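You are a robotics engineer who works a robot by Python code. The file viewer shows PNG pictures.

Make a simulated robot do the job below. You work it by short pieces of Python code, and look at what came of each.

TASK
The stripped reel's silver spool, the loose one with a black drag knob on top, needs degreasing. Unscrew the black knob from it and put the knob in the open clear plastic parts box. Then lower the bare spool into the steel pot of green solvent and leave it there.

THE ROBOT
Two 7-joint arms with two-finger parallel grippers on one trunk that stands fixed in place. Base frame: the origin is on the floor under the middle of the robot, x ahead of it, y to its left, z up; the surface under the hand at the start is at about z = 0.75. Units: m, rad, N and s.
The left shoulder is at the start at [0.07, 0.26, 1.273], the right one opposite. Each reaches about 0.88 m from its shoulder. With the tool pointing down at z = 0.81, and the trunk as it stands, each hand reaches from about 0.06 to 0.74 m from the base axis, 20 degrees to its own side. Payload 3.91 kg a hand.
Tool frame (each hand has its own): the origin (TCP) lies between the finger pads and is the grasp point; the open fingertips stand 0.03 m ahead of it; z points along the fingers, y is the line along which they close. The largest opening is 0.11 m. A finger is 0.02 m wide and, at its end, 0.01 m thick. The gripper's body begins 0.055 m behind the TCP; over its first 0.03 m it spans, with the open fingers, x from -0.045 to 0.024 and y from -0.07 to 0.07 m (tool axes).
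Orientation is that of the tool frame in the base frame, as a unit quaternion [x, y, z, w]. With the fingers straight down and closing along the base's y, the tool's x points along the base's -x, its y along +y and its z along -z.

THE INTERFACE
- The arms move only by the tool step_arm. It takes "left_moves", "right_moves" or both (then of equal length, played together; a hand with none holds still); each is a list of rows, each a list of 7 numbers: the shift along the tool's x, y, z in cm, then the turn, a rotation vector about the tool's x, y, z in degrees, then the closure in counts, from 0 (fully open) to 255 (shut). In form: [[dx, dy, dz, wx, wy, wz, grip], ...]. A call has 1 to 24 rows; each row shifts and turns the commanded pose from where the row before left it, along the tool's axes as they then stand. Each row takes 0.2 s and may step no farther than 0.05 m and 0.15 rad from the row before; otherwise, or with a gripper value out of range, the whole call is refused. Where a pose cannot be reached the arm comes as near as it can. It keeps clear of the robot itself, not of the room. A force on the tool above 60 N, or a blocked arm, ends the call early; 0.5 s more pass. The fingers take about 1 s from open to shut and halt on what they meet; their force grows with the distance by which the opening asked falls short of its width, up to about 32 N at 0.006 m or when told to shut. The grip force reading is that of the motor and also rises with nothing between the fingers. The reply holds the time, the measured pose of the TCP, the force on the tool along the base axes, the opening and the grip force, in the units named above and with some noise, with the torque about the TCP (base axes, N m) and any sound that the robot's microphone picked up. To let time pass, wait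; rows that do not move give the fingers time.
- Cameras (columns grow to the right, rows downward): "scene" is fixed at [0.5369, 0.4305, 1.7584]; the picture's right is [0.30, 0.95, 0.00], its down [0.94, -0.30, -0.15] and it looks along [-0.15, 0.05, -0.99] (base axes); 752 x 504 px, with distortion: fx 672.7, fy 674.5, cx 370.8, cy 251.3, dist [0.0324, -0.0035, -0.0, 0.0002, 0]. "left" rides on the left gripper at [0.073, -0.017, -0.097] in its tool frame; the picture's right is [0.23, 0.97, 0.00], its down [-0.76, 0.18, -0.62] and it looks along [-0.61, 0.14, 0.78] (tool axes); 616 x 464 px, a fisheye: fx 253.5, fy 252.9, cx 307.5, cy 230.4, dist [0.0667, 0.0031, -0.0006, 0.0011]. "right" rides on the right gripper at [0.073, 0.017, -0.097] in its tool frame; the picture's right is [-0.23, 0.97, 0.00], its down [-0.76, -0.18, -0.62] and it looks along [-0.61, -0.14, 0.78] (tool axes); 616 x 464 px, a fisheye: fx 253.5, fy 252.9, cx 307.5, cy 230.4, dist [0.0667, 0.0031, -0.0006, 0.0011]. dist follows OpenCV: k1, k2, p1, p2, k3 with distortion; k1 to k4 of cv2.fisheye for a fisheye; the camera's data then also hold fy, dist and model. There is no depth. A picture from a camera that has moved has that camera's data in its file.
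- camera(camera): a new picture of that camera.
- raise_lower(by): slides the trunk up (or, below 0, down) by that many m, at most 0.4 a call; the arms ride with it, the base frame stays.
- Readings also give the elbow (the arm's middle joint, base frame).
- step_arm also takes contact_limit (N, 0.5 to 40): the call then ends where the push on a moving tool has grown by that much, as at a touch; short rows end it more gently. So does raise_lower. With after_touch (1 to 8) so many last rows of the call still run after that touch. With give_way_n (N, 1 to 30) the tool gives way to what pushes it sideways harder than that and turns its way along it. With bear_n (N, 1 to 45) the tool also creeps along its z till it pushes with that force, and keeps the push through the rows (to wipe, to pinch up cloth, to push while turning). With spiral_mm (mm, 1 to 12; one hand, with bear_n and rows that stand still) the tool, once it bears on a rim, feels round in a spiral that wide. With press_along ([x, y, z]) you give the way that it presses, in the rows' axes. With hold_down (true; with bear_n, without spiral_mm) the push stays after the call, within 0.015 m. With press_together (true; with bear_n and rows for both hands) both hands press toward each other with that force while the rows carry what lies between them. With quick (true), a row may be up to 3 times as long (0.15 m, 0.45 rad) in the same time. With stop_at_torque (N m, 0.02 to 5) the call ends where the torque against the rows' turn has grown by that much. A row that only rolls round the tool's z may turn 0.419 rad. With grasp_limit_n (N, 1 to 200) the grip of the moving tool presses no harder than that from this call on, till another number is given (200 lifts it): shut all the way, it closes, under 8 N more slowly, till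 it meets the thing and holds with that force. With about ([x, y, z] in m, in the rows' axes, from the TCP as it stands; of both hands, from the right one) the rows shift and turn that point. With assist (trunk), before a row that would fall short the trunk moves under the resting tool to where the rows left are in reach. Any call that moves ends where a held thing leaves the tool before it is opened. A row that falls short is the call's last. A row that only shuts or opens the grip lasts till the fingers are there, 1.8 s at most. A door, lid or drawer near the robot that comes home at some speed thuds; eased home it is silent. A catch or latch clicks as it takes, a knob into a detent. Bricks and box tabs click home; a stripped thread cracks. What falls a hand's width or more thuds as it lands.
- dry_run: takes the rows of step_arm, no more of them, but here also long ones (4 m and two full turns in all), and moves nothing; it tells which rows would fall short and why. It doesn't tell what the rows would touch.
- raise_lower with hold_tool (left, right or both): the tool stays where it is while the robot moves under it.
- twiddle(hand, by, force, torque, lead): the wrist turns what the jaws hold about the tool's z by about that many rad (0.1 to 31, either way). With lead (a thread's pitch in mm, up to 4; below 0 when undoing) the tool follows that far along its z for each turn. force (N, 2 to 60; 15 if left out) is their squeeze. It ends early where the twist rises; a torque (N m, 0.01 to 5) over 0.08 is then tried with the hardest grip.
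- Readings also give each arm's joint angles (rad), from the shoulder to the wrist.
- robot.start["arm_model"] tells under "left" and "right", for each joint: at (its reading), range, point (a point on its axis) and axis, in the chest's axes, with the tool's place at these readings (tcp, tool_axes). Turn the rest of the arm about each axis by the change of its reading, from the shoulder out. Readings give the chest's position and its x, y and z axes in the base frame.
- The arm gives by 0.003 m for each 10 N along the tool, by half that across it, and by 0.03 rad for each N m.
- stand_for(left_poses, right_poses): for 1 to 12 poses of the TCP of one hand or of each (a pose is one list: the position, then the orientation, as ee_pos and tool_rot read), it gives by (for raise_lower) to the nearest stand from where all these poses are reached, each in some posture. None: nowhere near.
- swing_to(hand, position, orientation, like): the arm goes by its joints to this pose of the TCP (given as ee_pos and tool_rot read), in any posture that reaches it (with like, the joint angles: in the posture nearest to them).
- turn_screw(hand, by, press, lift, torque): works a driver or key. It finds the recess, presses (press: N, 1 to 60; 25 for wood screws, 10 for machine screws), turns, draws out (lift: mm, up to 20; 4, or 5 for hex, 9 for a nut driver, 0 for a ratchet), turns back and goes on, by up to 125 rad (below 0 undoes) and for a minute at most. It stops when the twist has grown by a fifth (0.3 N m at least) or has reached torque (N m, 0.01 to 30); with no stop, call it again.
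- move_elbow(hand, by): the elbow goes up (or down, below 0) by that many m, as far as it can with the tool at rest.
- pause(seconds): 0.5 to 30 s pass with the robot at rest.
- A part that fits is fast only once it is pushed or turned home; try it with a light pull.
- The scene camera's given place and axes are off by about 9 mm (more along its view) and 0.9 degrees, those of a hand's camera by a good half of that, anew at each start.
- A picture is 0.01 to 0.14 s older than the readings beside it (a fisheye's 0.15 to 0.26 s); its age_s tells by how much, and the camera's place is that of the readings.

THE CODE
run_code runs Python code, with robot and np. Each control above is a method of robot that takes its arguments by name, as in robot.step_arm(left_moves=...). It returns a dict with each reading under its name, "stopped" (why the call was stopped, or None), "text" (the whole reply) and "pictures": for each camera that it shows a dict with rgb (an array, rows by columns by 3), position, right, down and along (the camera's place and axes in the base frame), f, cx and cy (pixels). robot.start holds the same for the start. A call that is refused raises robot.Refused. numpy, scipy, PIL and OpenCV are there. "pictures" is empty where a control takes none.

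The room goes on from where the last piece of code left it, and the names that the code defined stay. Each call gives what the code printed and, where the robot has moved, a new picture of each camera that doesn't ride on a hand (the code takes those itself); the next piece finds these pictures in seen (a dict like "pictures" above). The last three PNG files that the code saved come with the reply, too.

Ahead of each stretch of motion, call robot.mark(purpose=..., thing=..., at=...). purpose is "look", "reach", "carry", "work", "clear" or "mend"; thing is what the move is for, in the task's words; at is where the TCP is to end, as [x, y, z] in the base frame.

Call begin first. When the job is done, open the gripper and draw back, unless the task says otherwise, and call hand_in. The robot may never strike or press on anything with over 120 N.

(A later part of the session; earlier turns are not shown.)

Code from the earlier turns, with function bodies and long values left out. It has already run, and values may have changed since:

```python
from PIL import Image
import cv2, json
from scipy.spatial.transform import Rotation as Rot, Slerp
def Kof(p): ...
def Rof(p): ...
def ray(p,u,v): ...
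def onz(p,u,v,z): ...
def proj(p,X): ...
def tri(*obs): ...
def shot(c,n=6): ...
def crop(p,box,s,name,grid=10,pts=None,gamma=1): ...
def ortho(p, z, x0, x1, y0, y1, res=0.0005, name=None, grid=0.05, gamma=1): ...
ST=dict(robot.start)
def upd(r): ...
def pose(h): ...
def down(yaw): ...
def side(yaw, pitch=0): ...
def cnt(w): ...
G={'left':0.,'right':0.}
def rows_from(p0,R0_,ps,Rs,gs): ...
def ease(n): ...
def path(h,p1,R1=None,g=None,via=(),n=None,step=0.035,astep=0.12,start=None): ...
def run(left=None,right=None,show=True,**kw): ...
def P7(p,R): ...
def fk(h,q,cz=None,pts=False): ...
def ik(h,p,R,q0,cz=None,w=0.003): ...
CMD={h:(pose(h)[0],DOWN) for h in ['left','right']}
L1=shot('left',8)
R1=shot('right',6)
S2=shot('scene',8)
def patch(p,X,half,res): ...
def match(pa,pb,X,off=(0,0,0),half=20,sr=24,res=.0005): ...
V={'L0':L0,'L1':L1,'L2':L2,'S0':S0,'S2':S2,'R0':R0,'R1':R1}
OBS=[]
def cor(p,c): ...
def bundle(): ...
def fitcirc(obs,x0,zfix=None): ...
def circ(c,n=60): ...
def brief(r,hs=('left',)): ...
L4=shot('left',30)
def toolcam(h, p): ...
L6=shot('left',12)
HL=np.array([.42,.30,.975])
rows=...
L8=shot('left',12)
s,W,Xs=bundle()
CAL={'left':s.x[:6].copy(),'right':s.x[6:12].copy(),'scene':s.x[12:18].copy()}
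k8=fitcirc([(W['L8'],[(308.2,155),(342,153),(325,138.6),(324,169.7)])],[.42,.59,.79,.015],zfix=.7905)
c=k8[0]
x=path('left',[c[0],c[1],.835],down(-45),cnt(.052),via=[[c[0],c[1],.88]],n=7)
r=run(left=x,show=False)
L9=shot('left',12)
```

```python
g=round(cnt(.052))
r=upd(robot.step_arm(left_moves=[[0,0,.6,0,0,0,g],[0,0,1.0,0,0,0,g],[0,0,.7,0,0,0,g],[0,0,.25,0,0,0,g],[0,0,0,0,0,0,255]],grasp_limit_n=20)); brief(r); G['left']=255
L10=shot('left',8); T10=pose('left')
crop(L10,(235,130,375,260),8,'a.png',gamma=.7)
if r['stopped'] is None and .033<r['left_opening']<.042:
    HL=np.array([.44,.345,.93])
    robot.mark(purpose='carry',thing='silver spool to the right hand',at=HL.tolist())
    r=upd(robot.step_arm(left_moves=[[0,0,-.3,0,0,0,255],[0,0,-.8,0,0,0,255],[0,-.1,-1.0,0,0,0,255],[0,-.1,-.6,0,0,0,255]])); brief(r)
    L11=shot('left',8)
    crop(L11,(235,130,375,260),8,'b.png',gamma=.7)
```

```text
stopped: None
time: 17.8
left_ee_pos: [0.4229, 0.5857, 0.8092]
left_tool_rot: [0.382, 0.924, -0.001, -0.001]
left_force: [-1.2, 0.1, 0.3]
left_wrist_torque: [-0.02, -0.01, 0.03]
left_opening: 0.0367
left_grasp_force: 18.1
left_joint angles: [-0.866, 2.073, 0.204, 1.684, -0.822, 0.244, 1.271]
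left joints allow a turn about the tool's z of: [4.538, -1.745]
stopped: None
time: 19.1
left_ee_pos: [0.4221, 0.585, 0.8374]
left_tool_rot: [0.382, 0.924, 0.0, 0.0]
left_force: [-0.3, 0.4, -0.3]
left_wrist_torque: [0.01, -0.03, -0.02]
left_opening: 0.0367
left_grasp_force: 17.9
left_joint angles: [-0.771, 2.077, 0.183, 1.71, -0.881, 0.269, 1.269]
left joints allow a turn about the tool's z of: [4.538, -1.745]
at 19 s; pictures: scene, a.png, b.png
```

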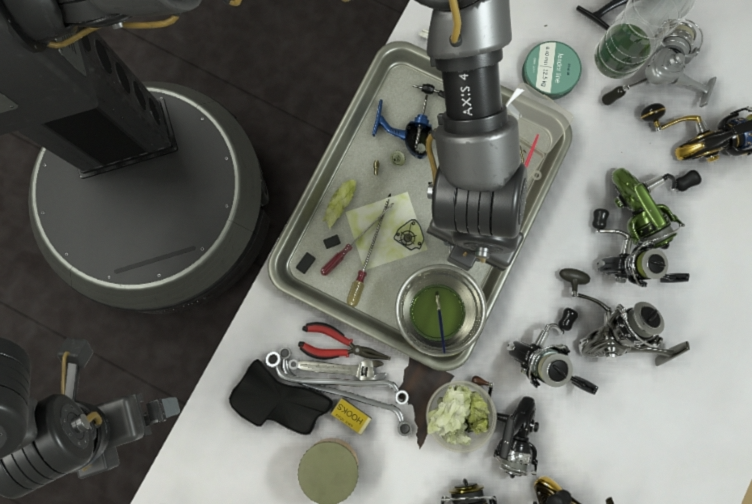

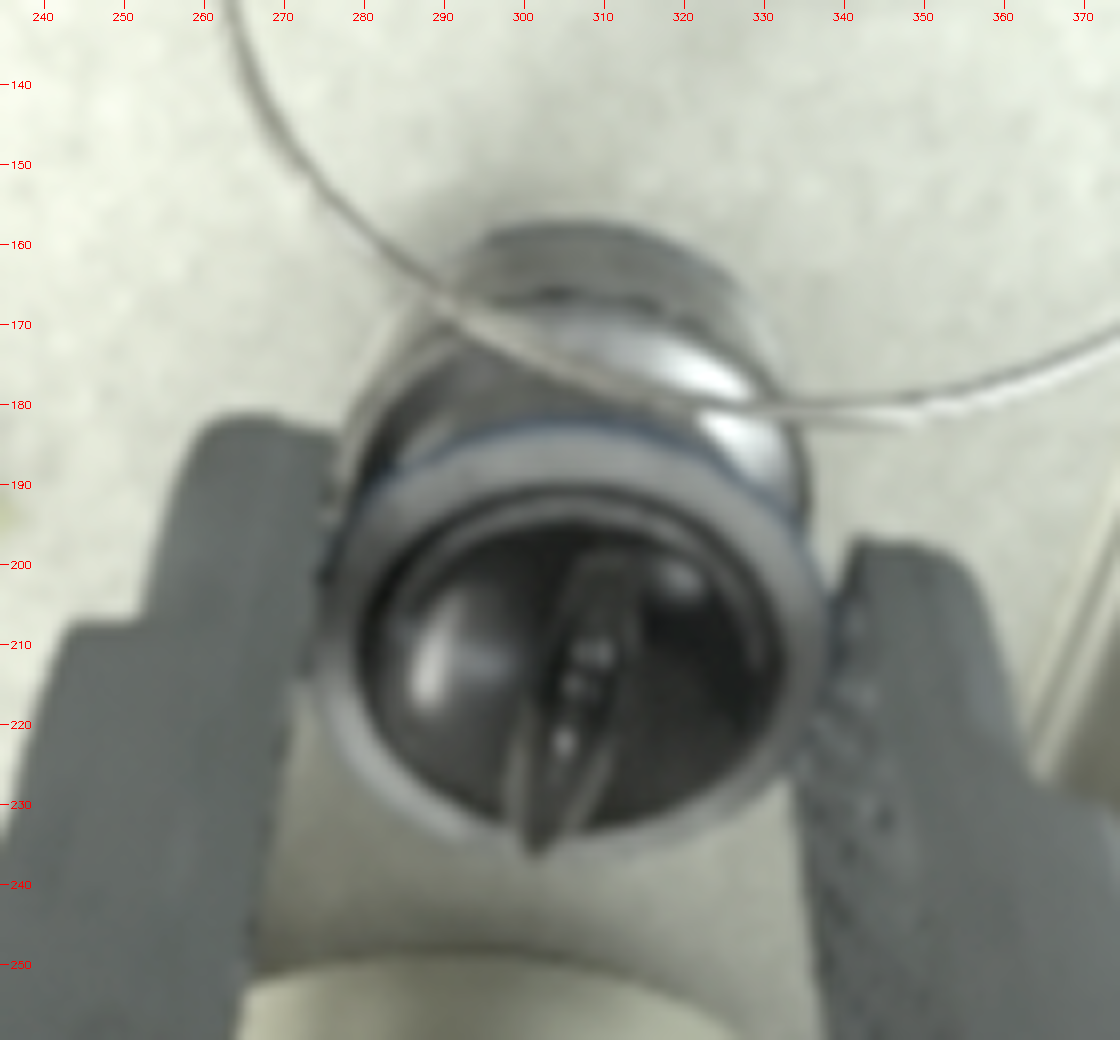

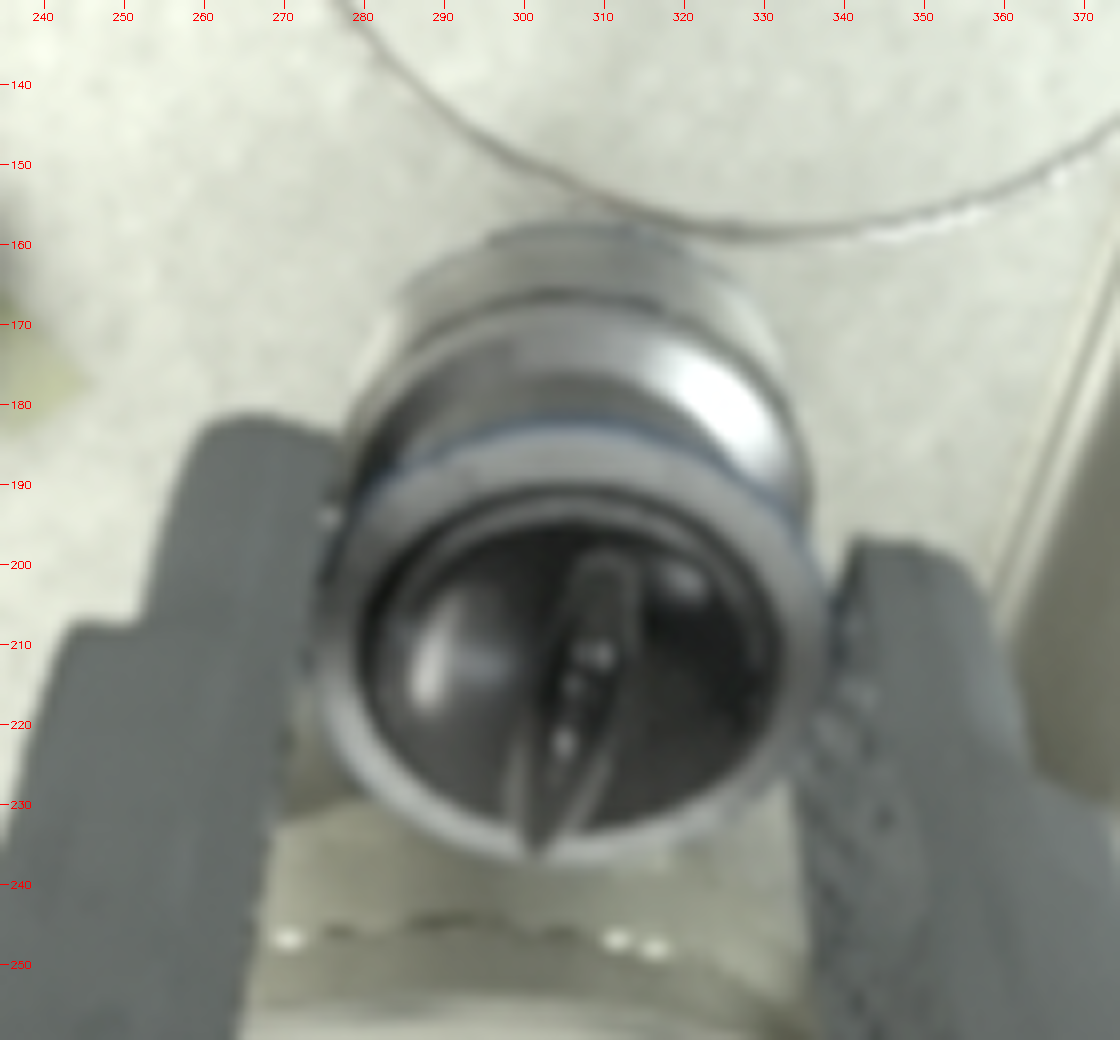

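```python
crop(S2,(390,255,500,365),9,'a.png')
crop(L1,(280,140,400,245),9,'b.png')
crop(R1,(490,20,616,170),7,'c.png')
HL=np.array([.43,.345,.922])
CMD['left']=pose('left'); CMD['right']=pose('right')
xl=path('left',HL,down(-90),255,via=[[.42,.583,.95],[.40,.55,.93]],n=19)
xr=path('right',[.43,.265,.875],side(90),cnt(.06),via=[[.44,.17,.90]],n=19)
print(robot.dry_run(left_moves=xl[0],right_moves=xr[0])['text'])
p,R=CMD['left']
for row in xl[0][:10]:
    p=p+R.apply(row[:3])/100; R=R*Rot.from_rotvec(row[3:6],degrees=True); print(p)
print(np.abs(np.array(xr[0])).max(0))
```

```text
every row is in reach
[0.422  0.5849 0.8421]
[0.4216 0.5844 0.8536]
[0.4207 0.5828 0.8717]
[0.4193 0.5792 0.8894]
[0.4174 0.5717 0.9058]
[0.4153 0.5587 0.9181]
[0.414  0.5418 0.9248]
[0.4136 0.5239 0.9276]
[0.4139 0.5057 0.9286]
[0.4146 0.4875 0.9285]
[  0.8245   0.7077   1.1766   4.1344   4.1344   4.1262 116.    ]
at 19 s; pictures: scene, a.png, b.png, c.png
```

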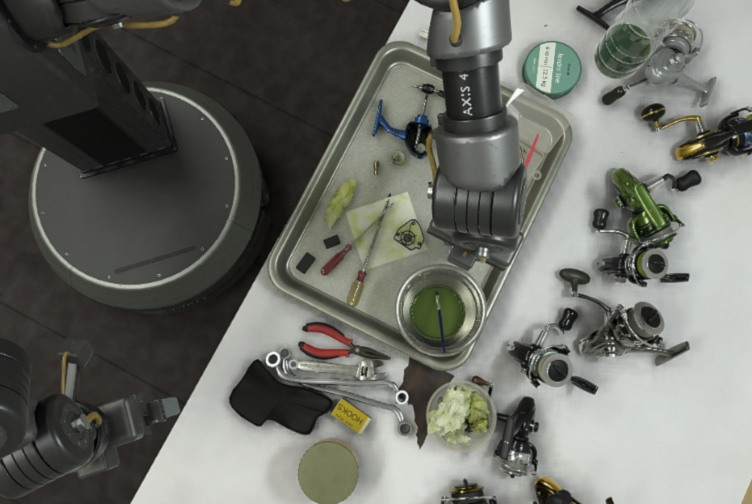

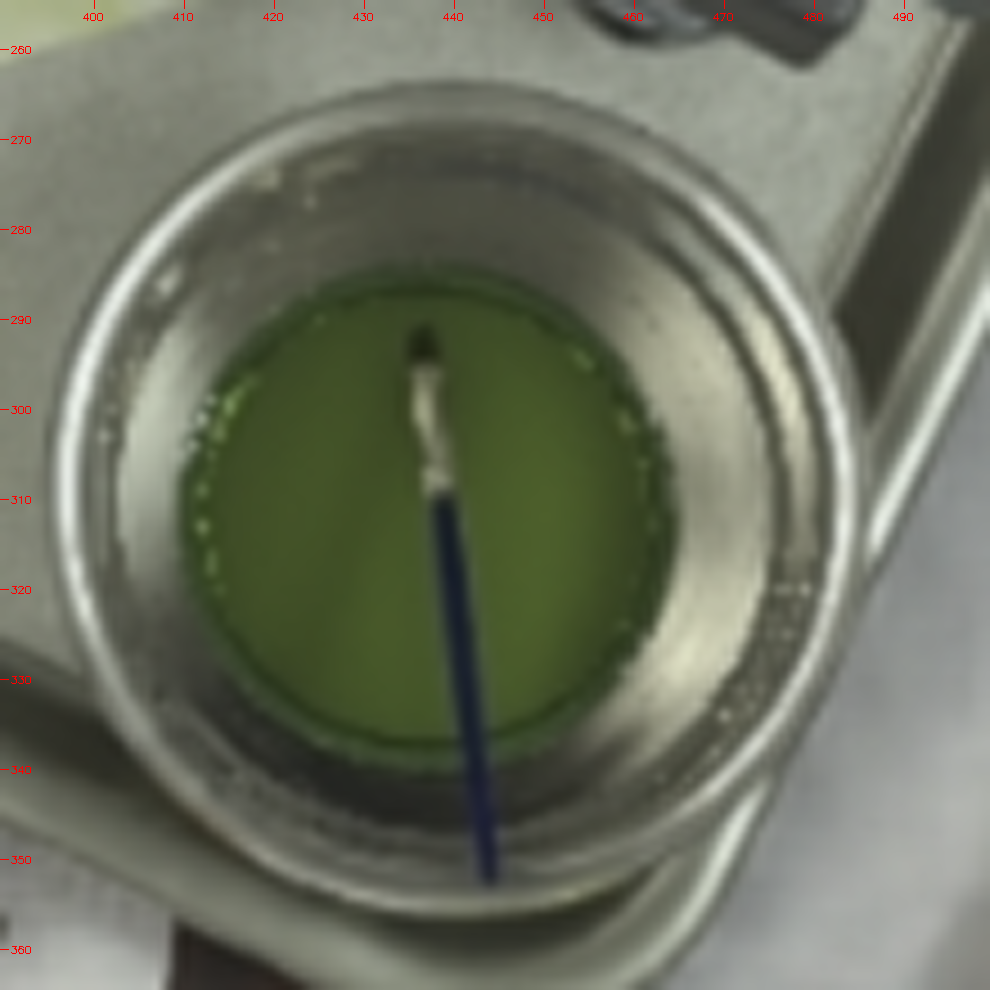

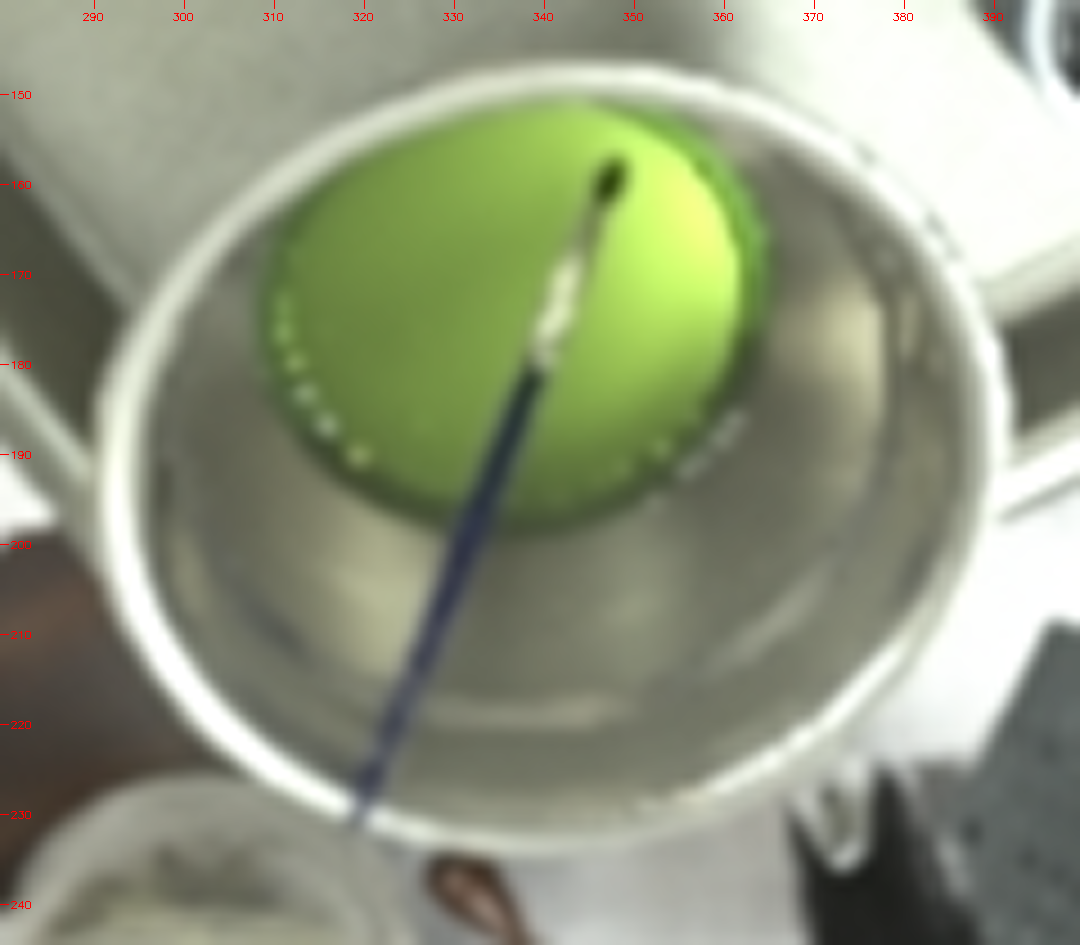

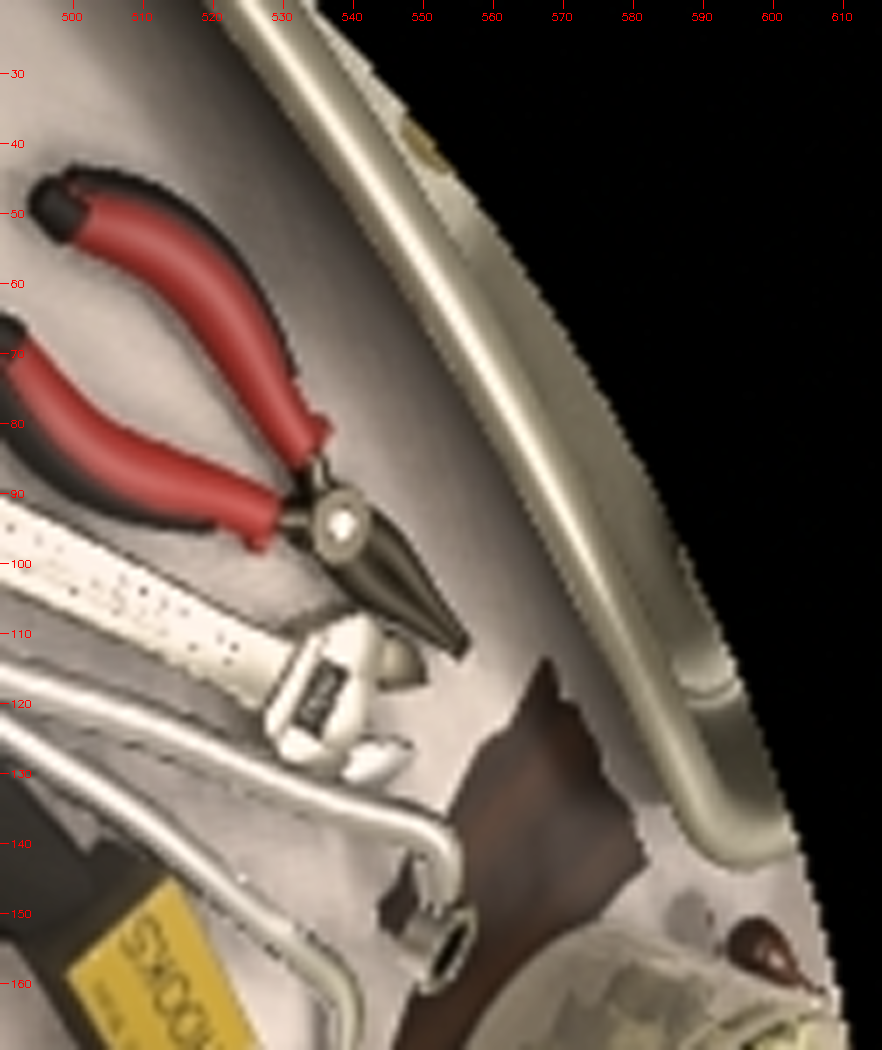

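```python
rim=fitcirc([(W['S2'],[(395,310),(440,263.3),(485.7,310),(441,356.5),(408,277)]),(W['L1'],[(290.3,190),(345,146.3),(392.3,185),(340,234.7),(301,219)]),(W['R0'],[(528.3,73),(552,107.5),(539,40)]),(W['L2'],[(289,216),(353,265)])],[.5,.53,.82,.06]);print('rim',rim)
liq=fitcirc([(W['S2'],[(409.3,312),(437,283.5),(465,312),(437,340.3)]),(W['L1'],[(308.3,174),(365.3,169),(338,199)]),(W['R0'],[(550.3,62),(535,86.3)]),(W['L2'],[(293,260),(255,232),(326,236)])],[.5,.53,.76,.04]);print('liq',liq)
b0=tri((W['S2'],436.5,292.7),(W['L1'],347.3,159.3),(W['R0'],537.5,50.5));b1=tri((W['S2'],438.7,309.5),(W['L1'],339.5,180),(W['R0'],541.3,65.5),(W['L2'],290.3,244));b2=tri((W['S2'],444,352.5),(W['L1'],319,231.5),(W['R0'],549,104.5))
print(b0,b1,b2,sep='\n')
assert rim[0][2]<.845
robot.mark(purpose='carry',thing='silver spool to the right hand',at=HL.tolist())
r=run(left=xl,right=xr,show=False); brief(r,('left','right'))
L12=shot('left',8);R12=shot('right',16); T12=(pose('left'),pose('right'))
crop(L12,(0,0,616,464),2,'a.png',grid=50)
crop(R12,(0,0,616,464),2,'b.png',grid=50)
crop(R12,(260,70,380,190),9,'c.png',gamma=.6)
```

```text
rim (array([0.499 , 0.5243, 0.8164, 0.0639]), array([-0.2,  0.1, -1.1,  0.8, -0.3, -0.2, -0.5,  0.9,  1. , -0.4,  0.1,
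        0. ,  0.1,  0.6, -1. ,  0. ]))
liq (array([0.4985, 0.5238, 0.7622, 0.0409]), array([-0. ,  0.1,  0. ,  0.9, -0.1,  0.2, -0.2,  0.4, -0.7,  0.1, -0.2,
       -0.4,  0. ]))
(array([0.4722, 0.5316, 0.7606]), [0.00017343338532462888, 0.00024285948480691087, 0.00023056873222958527])
(array([0.4972, 0.5252, 0.7796]), [0.00014406980190826858, 0.0002044434846268838, 0.0007699712605856555, 0.0005979867719894679])
(array([0.5564, 0.5095, 0.8234]), [0.0005068404044465275, 0.0007934078104116408, 0.0009981359590878194])
stopped: None
time: 23.3
left_ee_pos: [0.4306, 0.3456, 0.9221]
left_tool_rot: [0.707, 0.707, -0.001, 0.0]
left_force: [0.1, 0.2, 0.4]
left_wrist_torque: [-0.02, -0.01, 0.03]
left_opening: 0.0367
left_grasp_force: 17.8
left_joint angles: [-0.789, 2.409, 0.602, 2.199, -0.951, 0.241, 1.265]
right_ee_pos: [0.4315, 0.2648, 0.8743]
right_tool_rot: [0.5, 0.5, 0.5, -0.5]
right_force: [-0.8, 0.5, 0.3]
right_wrist_torque: [-0.03, 0.01, 0.02]
right_opening: 0.0604
right_grasp_force: 0.1
right_joint angles: [0.925, 0.003, -1.494, 1.484, -0.077, 0.089, -2.224]
left joints allow a turn about the tool's z of: [4.189, -1.745]
right joints allow a turn about the tool's z of: [3.142, -1.396]
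at 23 s; pictures: scene, a.png, b.png, c.png
```

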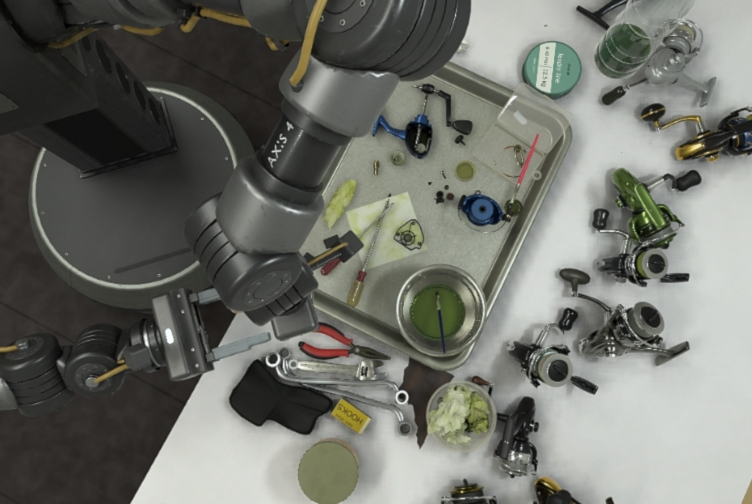

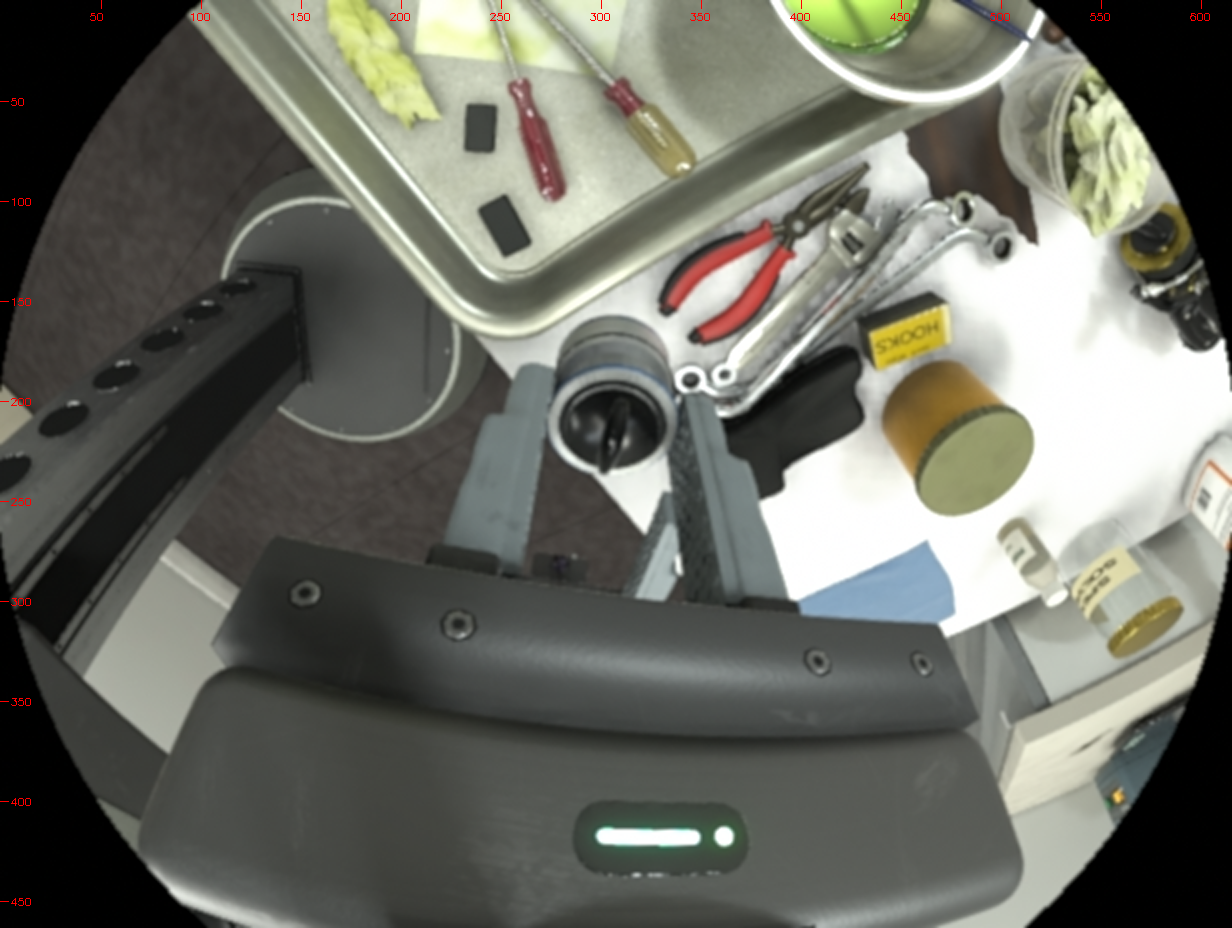

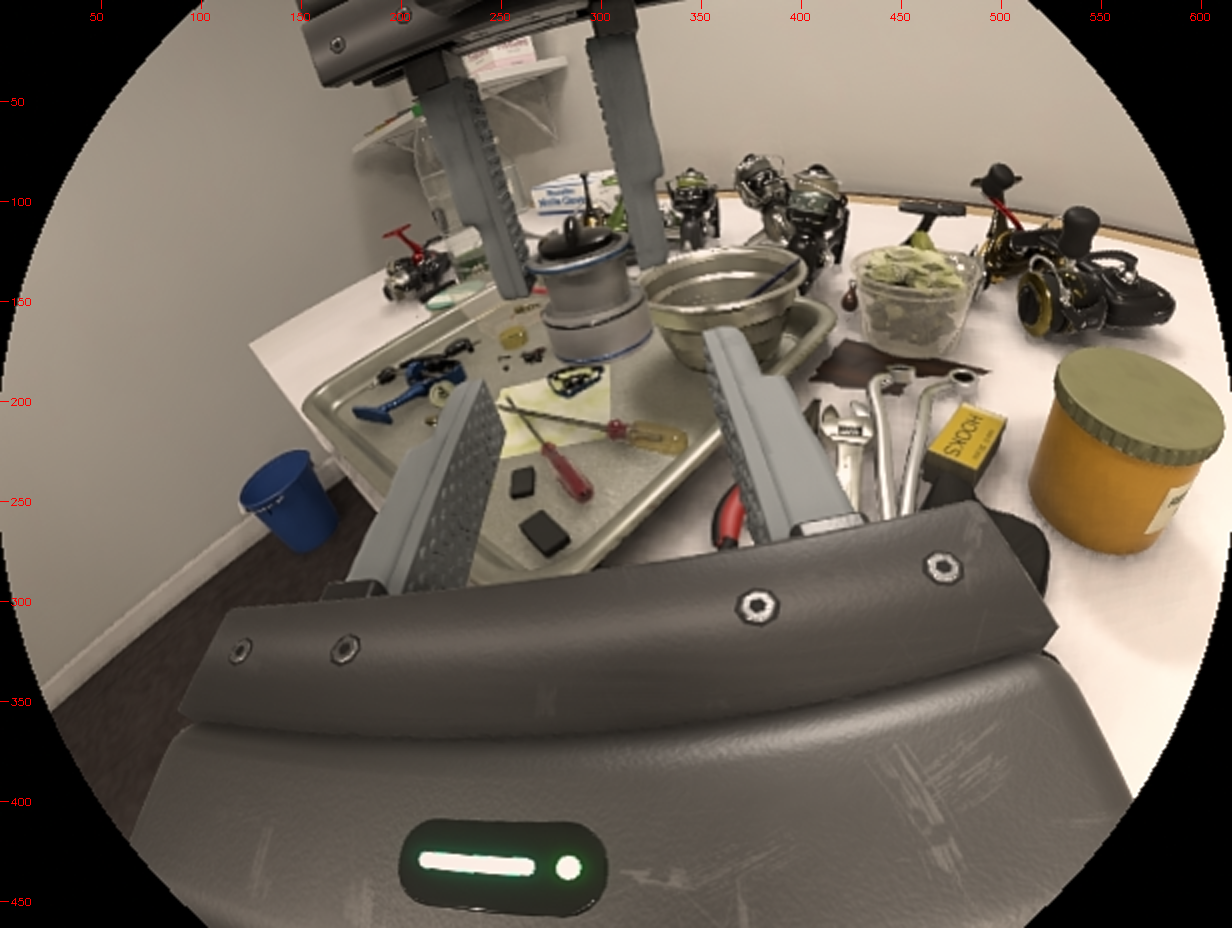

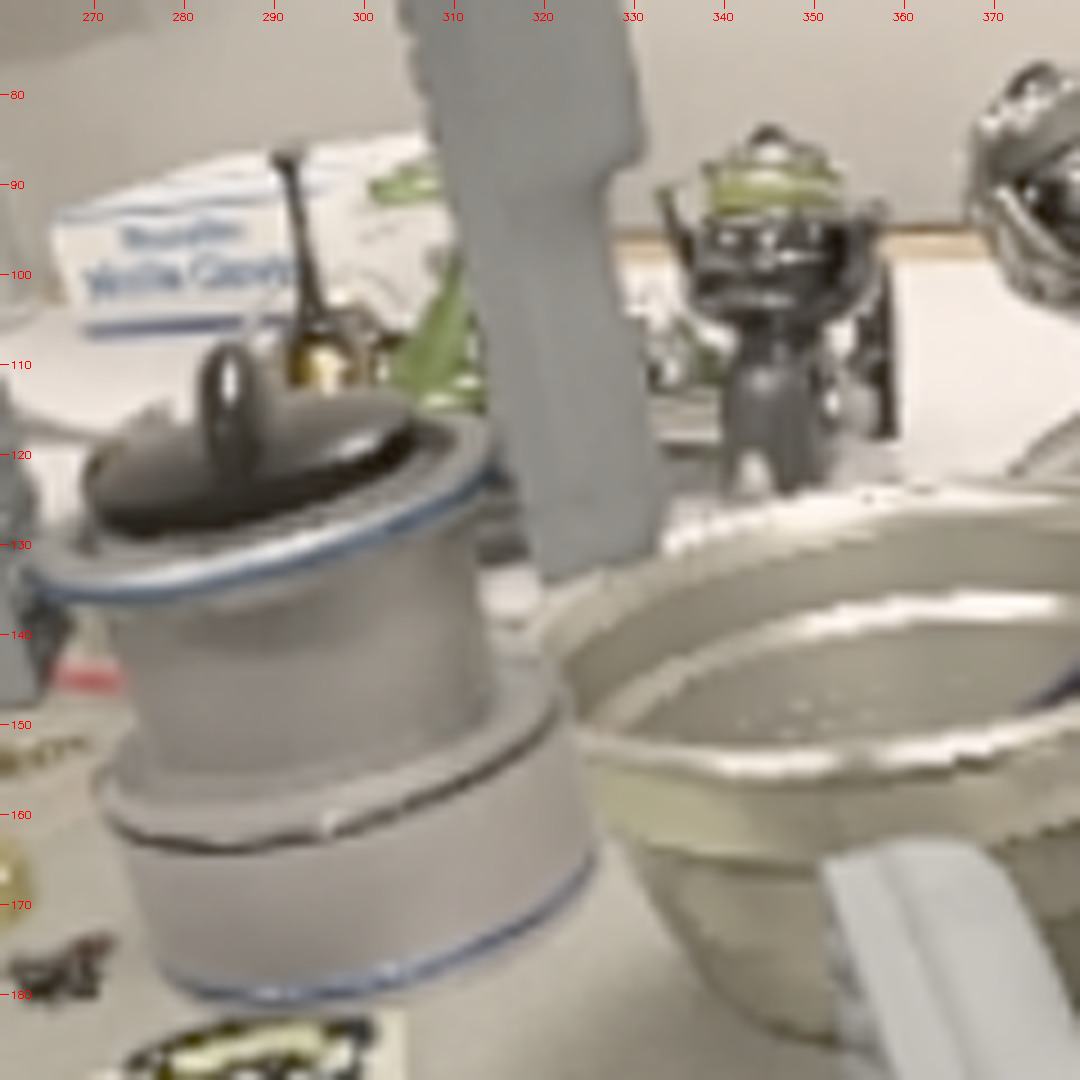

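```python
def sideview(p,y,x0,x1,z0,z1,res,name,grid=.01,gamma=.6):
    xs=np.arange(x0,x1,res); zs=np.arange(z1,z0,-res); Z,X=np.meshgrid(zs,xs,indexing='ij')
    uv=proj(p,np.stack([X.ravel(),np.full(X.size,y),Z.ravel()],1)).astype(np.float32).reshape(X.shape+(2,))
    b=cv2.remap(p['rgb'],uv[...,0],uv[...,1],cv2.INTER_CUBIC); b=(255*(b/255.)**gamma).astype(np.uint8)
    for z in np.arange(np.ceil(z0/grid)*grid,z1,grid):
        i=min(int(round((z1-z)/res)),b.shape[0]-1); b[i,::6]=(255,0,0); cv2.putText(b,'z%.3f'%z,(2,i-2),0,0.4,(255,0,0),1)
    for x in np.arange(np.ceil(x0/grid)*grid,x1,grid):
        j=min(int(round((x-x0)/res)),b.shape[1]-1); b[::6,j]=(255,0,0); cv2.putText(b,'x%.3f'%x,(j+2,12),0,0.4,(255,0,0),1)
    Image.fromarray(b).save(name)
S12=shot('scene',12)
WR=cor(R12,CAL['right']); print(WR['position'],R12['position'])
sideview(WR,.3456,.39,.47,.85,.93,.00008,'a.png')
sideview(WR,.2948,.385,.48,.85,.91,.0001,'b.png')
crop(S12,(60,200,380,430),3,'c.png',grid=20,gamma=.7)
```

```text
[0.4567 0.1698 0.9435] [0.4498 0.1677 0.9499]
at 23 s; pictures: a.png, b.png, c.png
```

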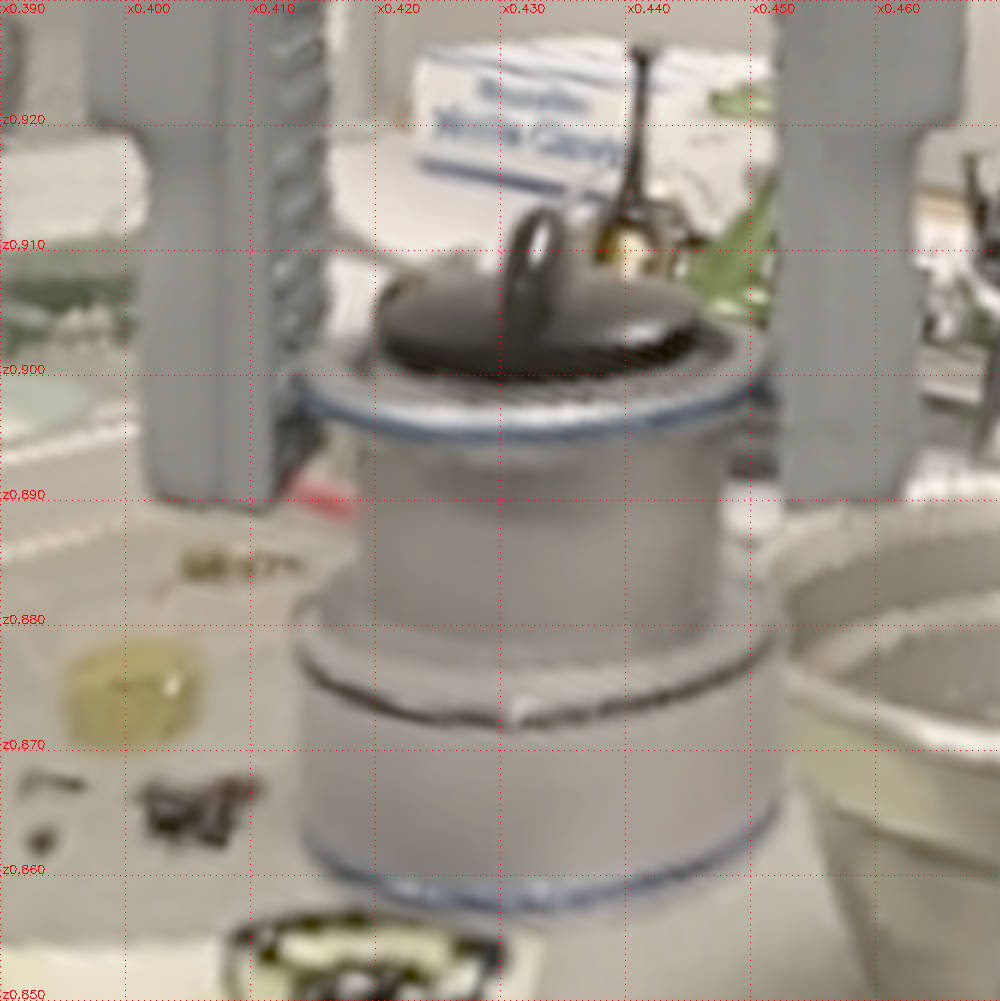

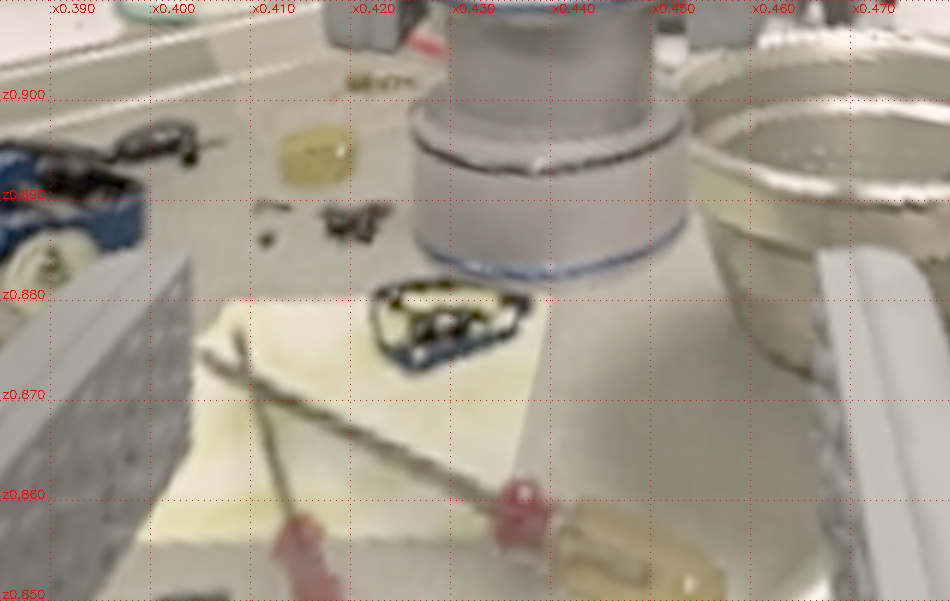

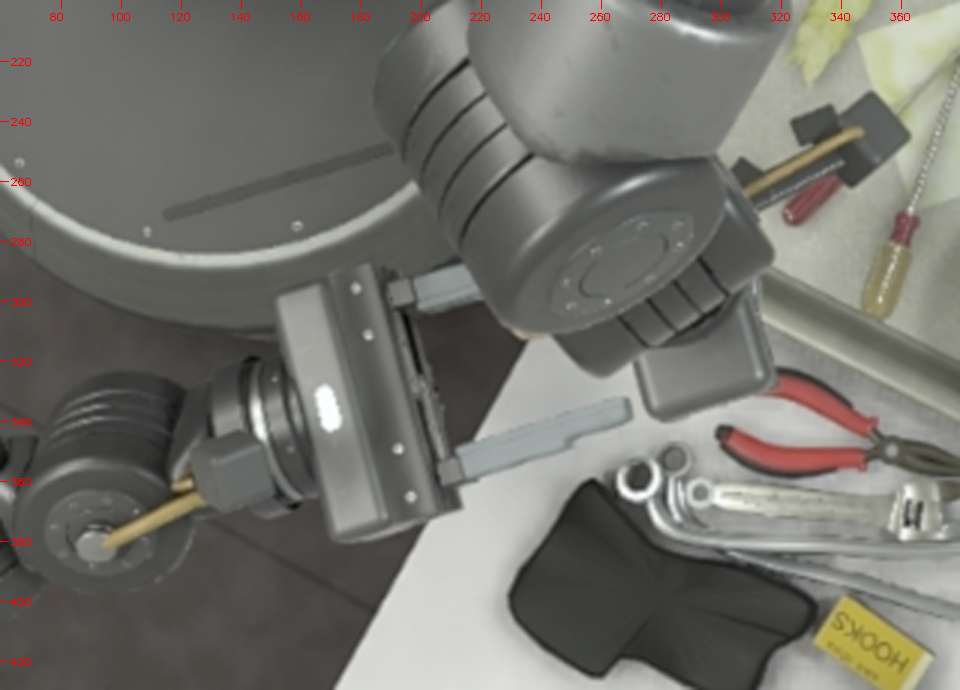

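```python
robot.mark(purpose='reach',thing="silver spool's skirt, to hold it",at=[.4297,.331,.871])
CMD['right']=pose('right')
r=run(right=path('right',[.4297,.331,.871],side(90),n=7),show=False); brief(r,('left','right'))
L13=shot('left',8);R13=shot('right',16); T13=(pose('left'),pose('right'))
sideview(cor(R13,CAL['right']),.3456,.385,.48,.85,.93,.00008,'a.png')
crop(L13,(235,130,375,260),8,'b.png',gamma=.7)
```

```text
stopped: None
time: 24.9
left_ee_pos: [0.4305, 0.3458, 0.9223]
left_tool_rot: [0.707, 0.707, 0.0, -0.001]
left_force: [-0.8, 0.0, -0.3]
left_wrist_torque: [0.02, -0.01, 0.02]
left_opening: 0.0367
left_grasp_force: 17.2
left_joint angles: [-0.789, 2.41, 0.602, 2.199, -0.951, 0.241, 1.265]
right_ee_pos: [0.4298, 0.3319, 0.8721]
right_tool_rot: [0.499, 0.5, 0.5, -0.5]
right_force: [1.1, 0.4, 0.7]
right_wrist_torque: [0.0, -0.02, 0.0]
right_opening: 0.0604
right_grasp_force: 0.0
right_joint angles: [0.927, -0.182, -1.506, 1.258, -0.065, 0.133, -2.238]
right joints allow a turn about the tool's z of: [1.571, -1.571]
at 25 s; pictures: scene, a.png, b.png
```

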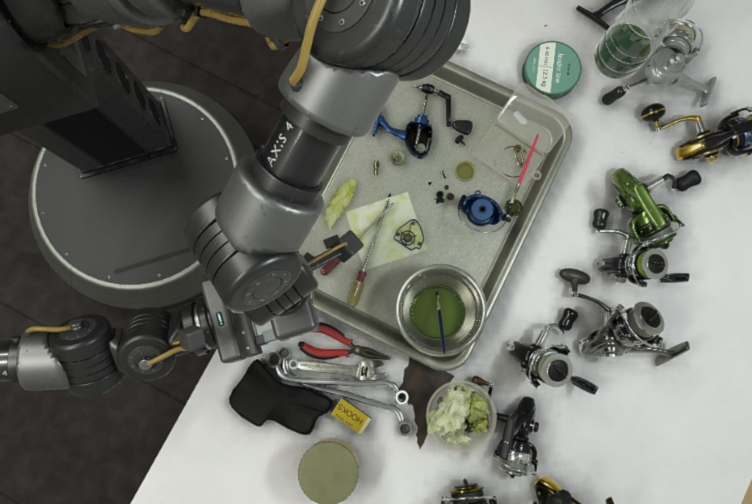

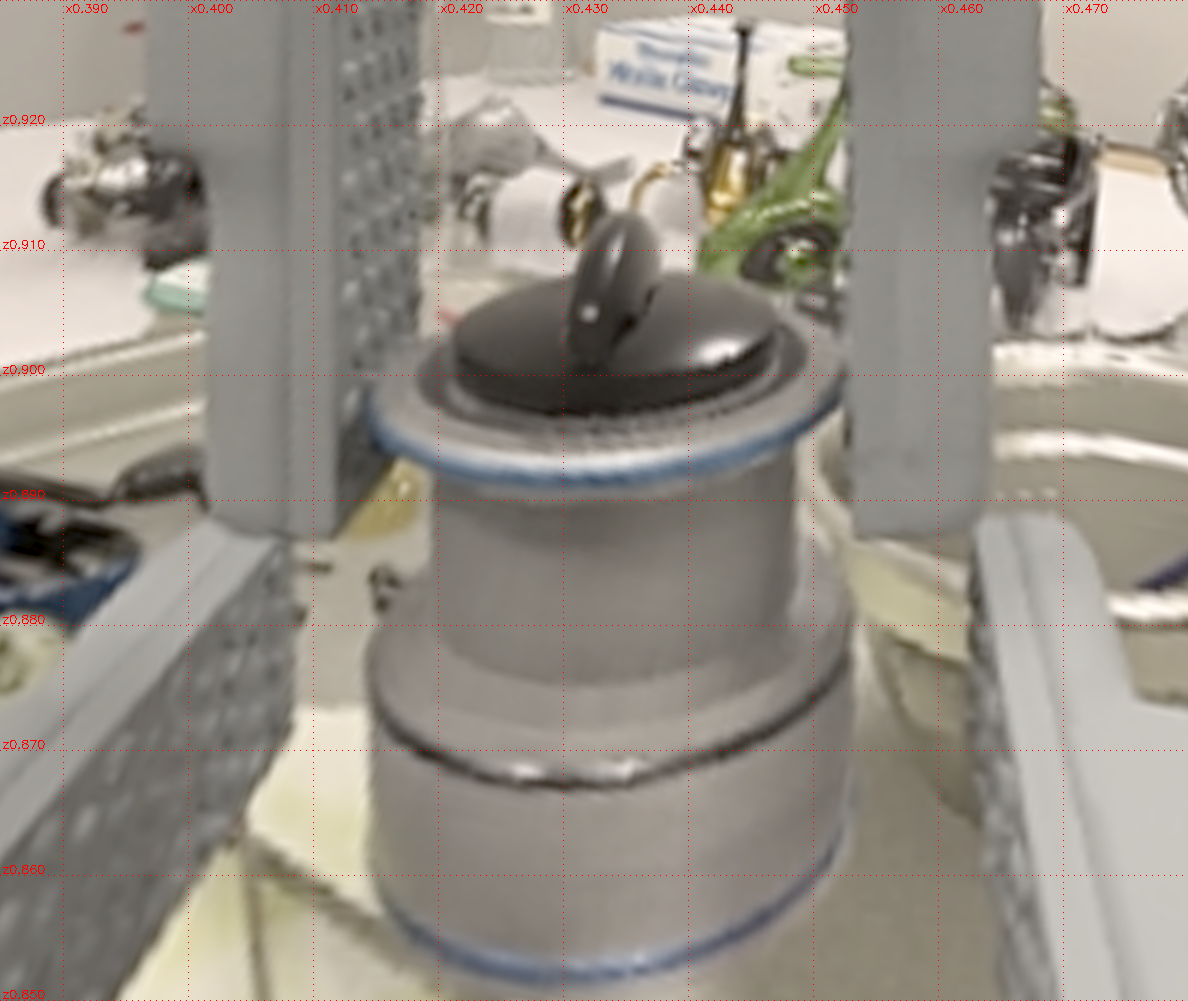

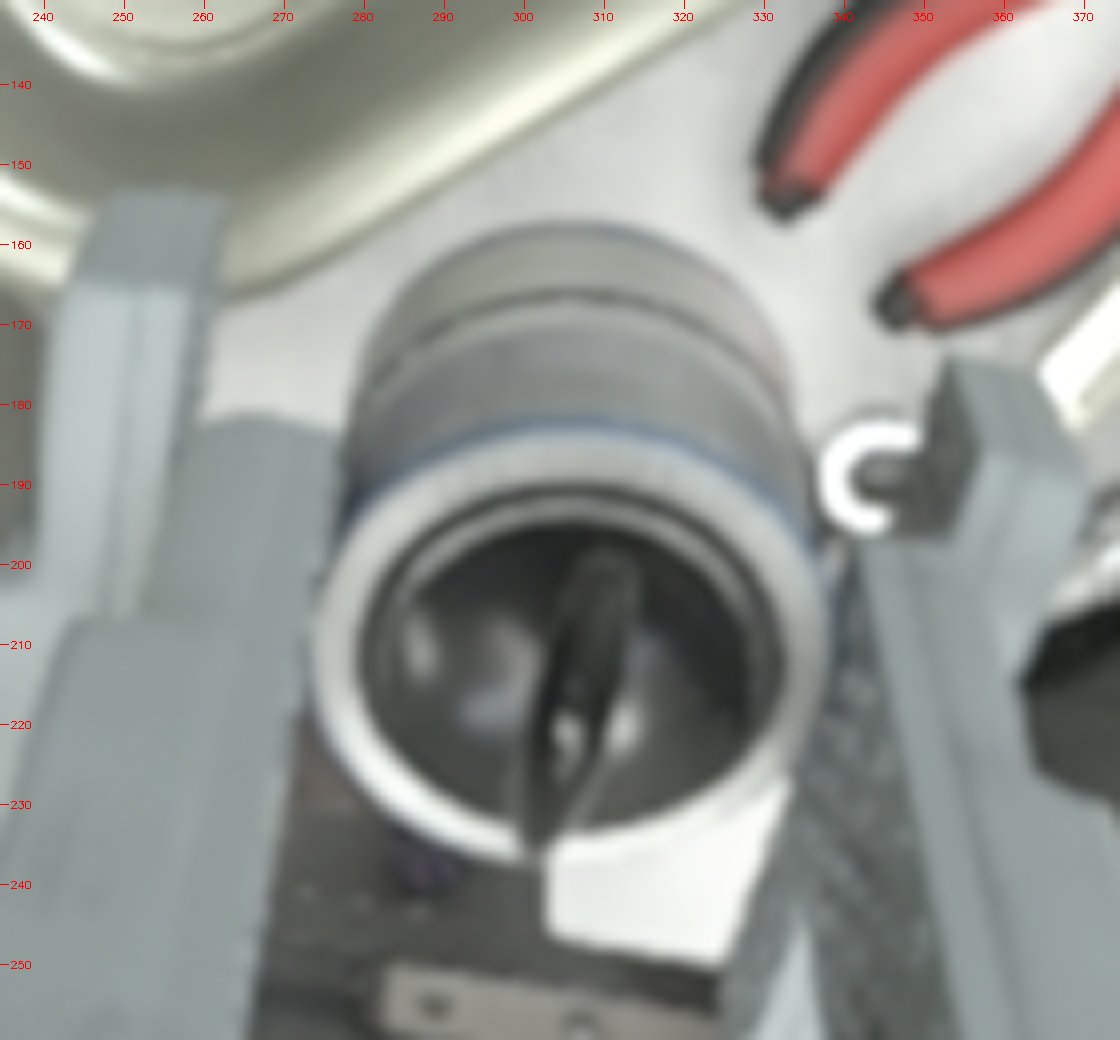

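```python
r=upd(robot.step_arm(right_moves=[[-.03,-.04,0,0,0,0,round(cnt(.046))],[0,0,0,0,0,0,255],[0,0,0,0,0,0,255]])); brief(r,('left','right')); G['right']=255
def look(n=10):
    global Lx,Rx
    Lx=shot('left',n);Rx=shot('right',n)
    sideview(cor(Rx,CAL['right']),.3456,.395,.47,.86,.925,.00008,'a.png',grid=.005)
    crop(Lx,(245,140,365,250),8,'b.png',gamma=.7)
    return Lx,Rx
L14,R14=look()
```

```text
stopped: None
time: 26.1
left_ee_pos: [0.4294, 0.3449, 0.9211]
left_tool_rot: [0.707, 0.707, -0.001, -0.002]
left_force: [-3.2, -0.8, -0.8]
left_mean force: [-2.05, -0.21, -0.33]
left_wrist_torque: [-0.03, 0.09, -0.05]
left_opening: 0.0367
left_grasp_force: 18.1
left_joint angles: [-0.789, 2.409, 0.602, 2.197, -0.951, 0.244, 1.262]
right_ee_pos: [0.4299, 0.3313, 0.871]
right_tool_rot: [0.5, 0.5, 0.5, -0.5]
right_force: [1.6, 0.2, -0.2]
right_mean force: [2.38, 0.03, 0.29]
right_wrist_torque: [0.03, 0.03, 0.03]
right_opening: 0.0372
right_grasp_force: 32.0
right_joint angles: [0.925, -0.183, -1.506, 1.258, -0.063, 0.127, -2.236]
right joints allow a turn about the tool's z of: [1.571, -1.571]
at 26 s; pictures: scene, a.png, b.png
```

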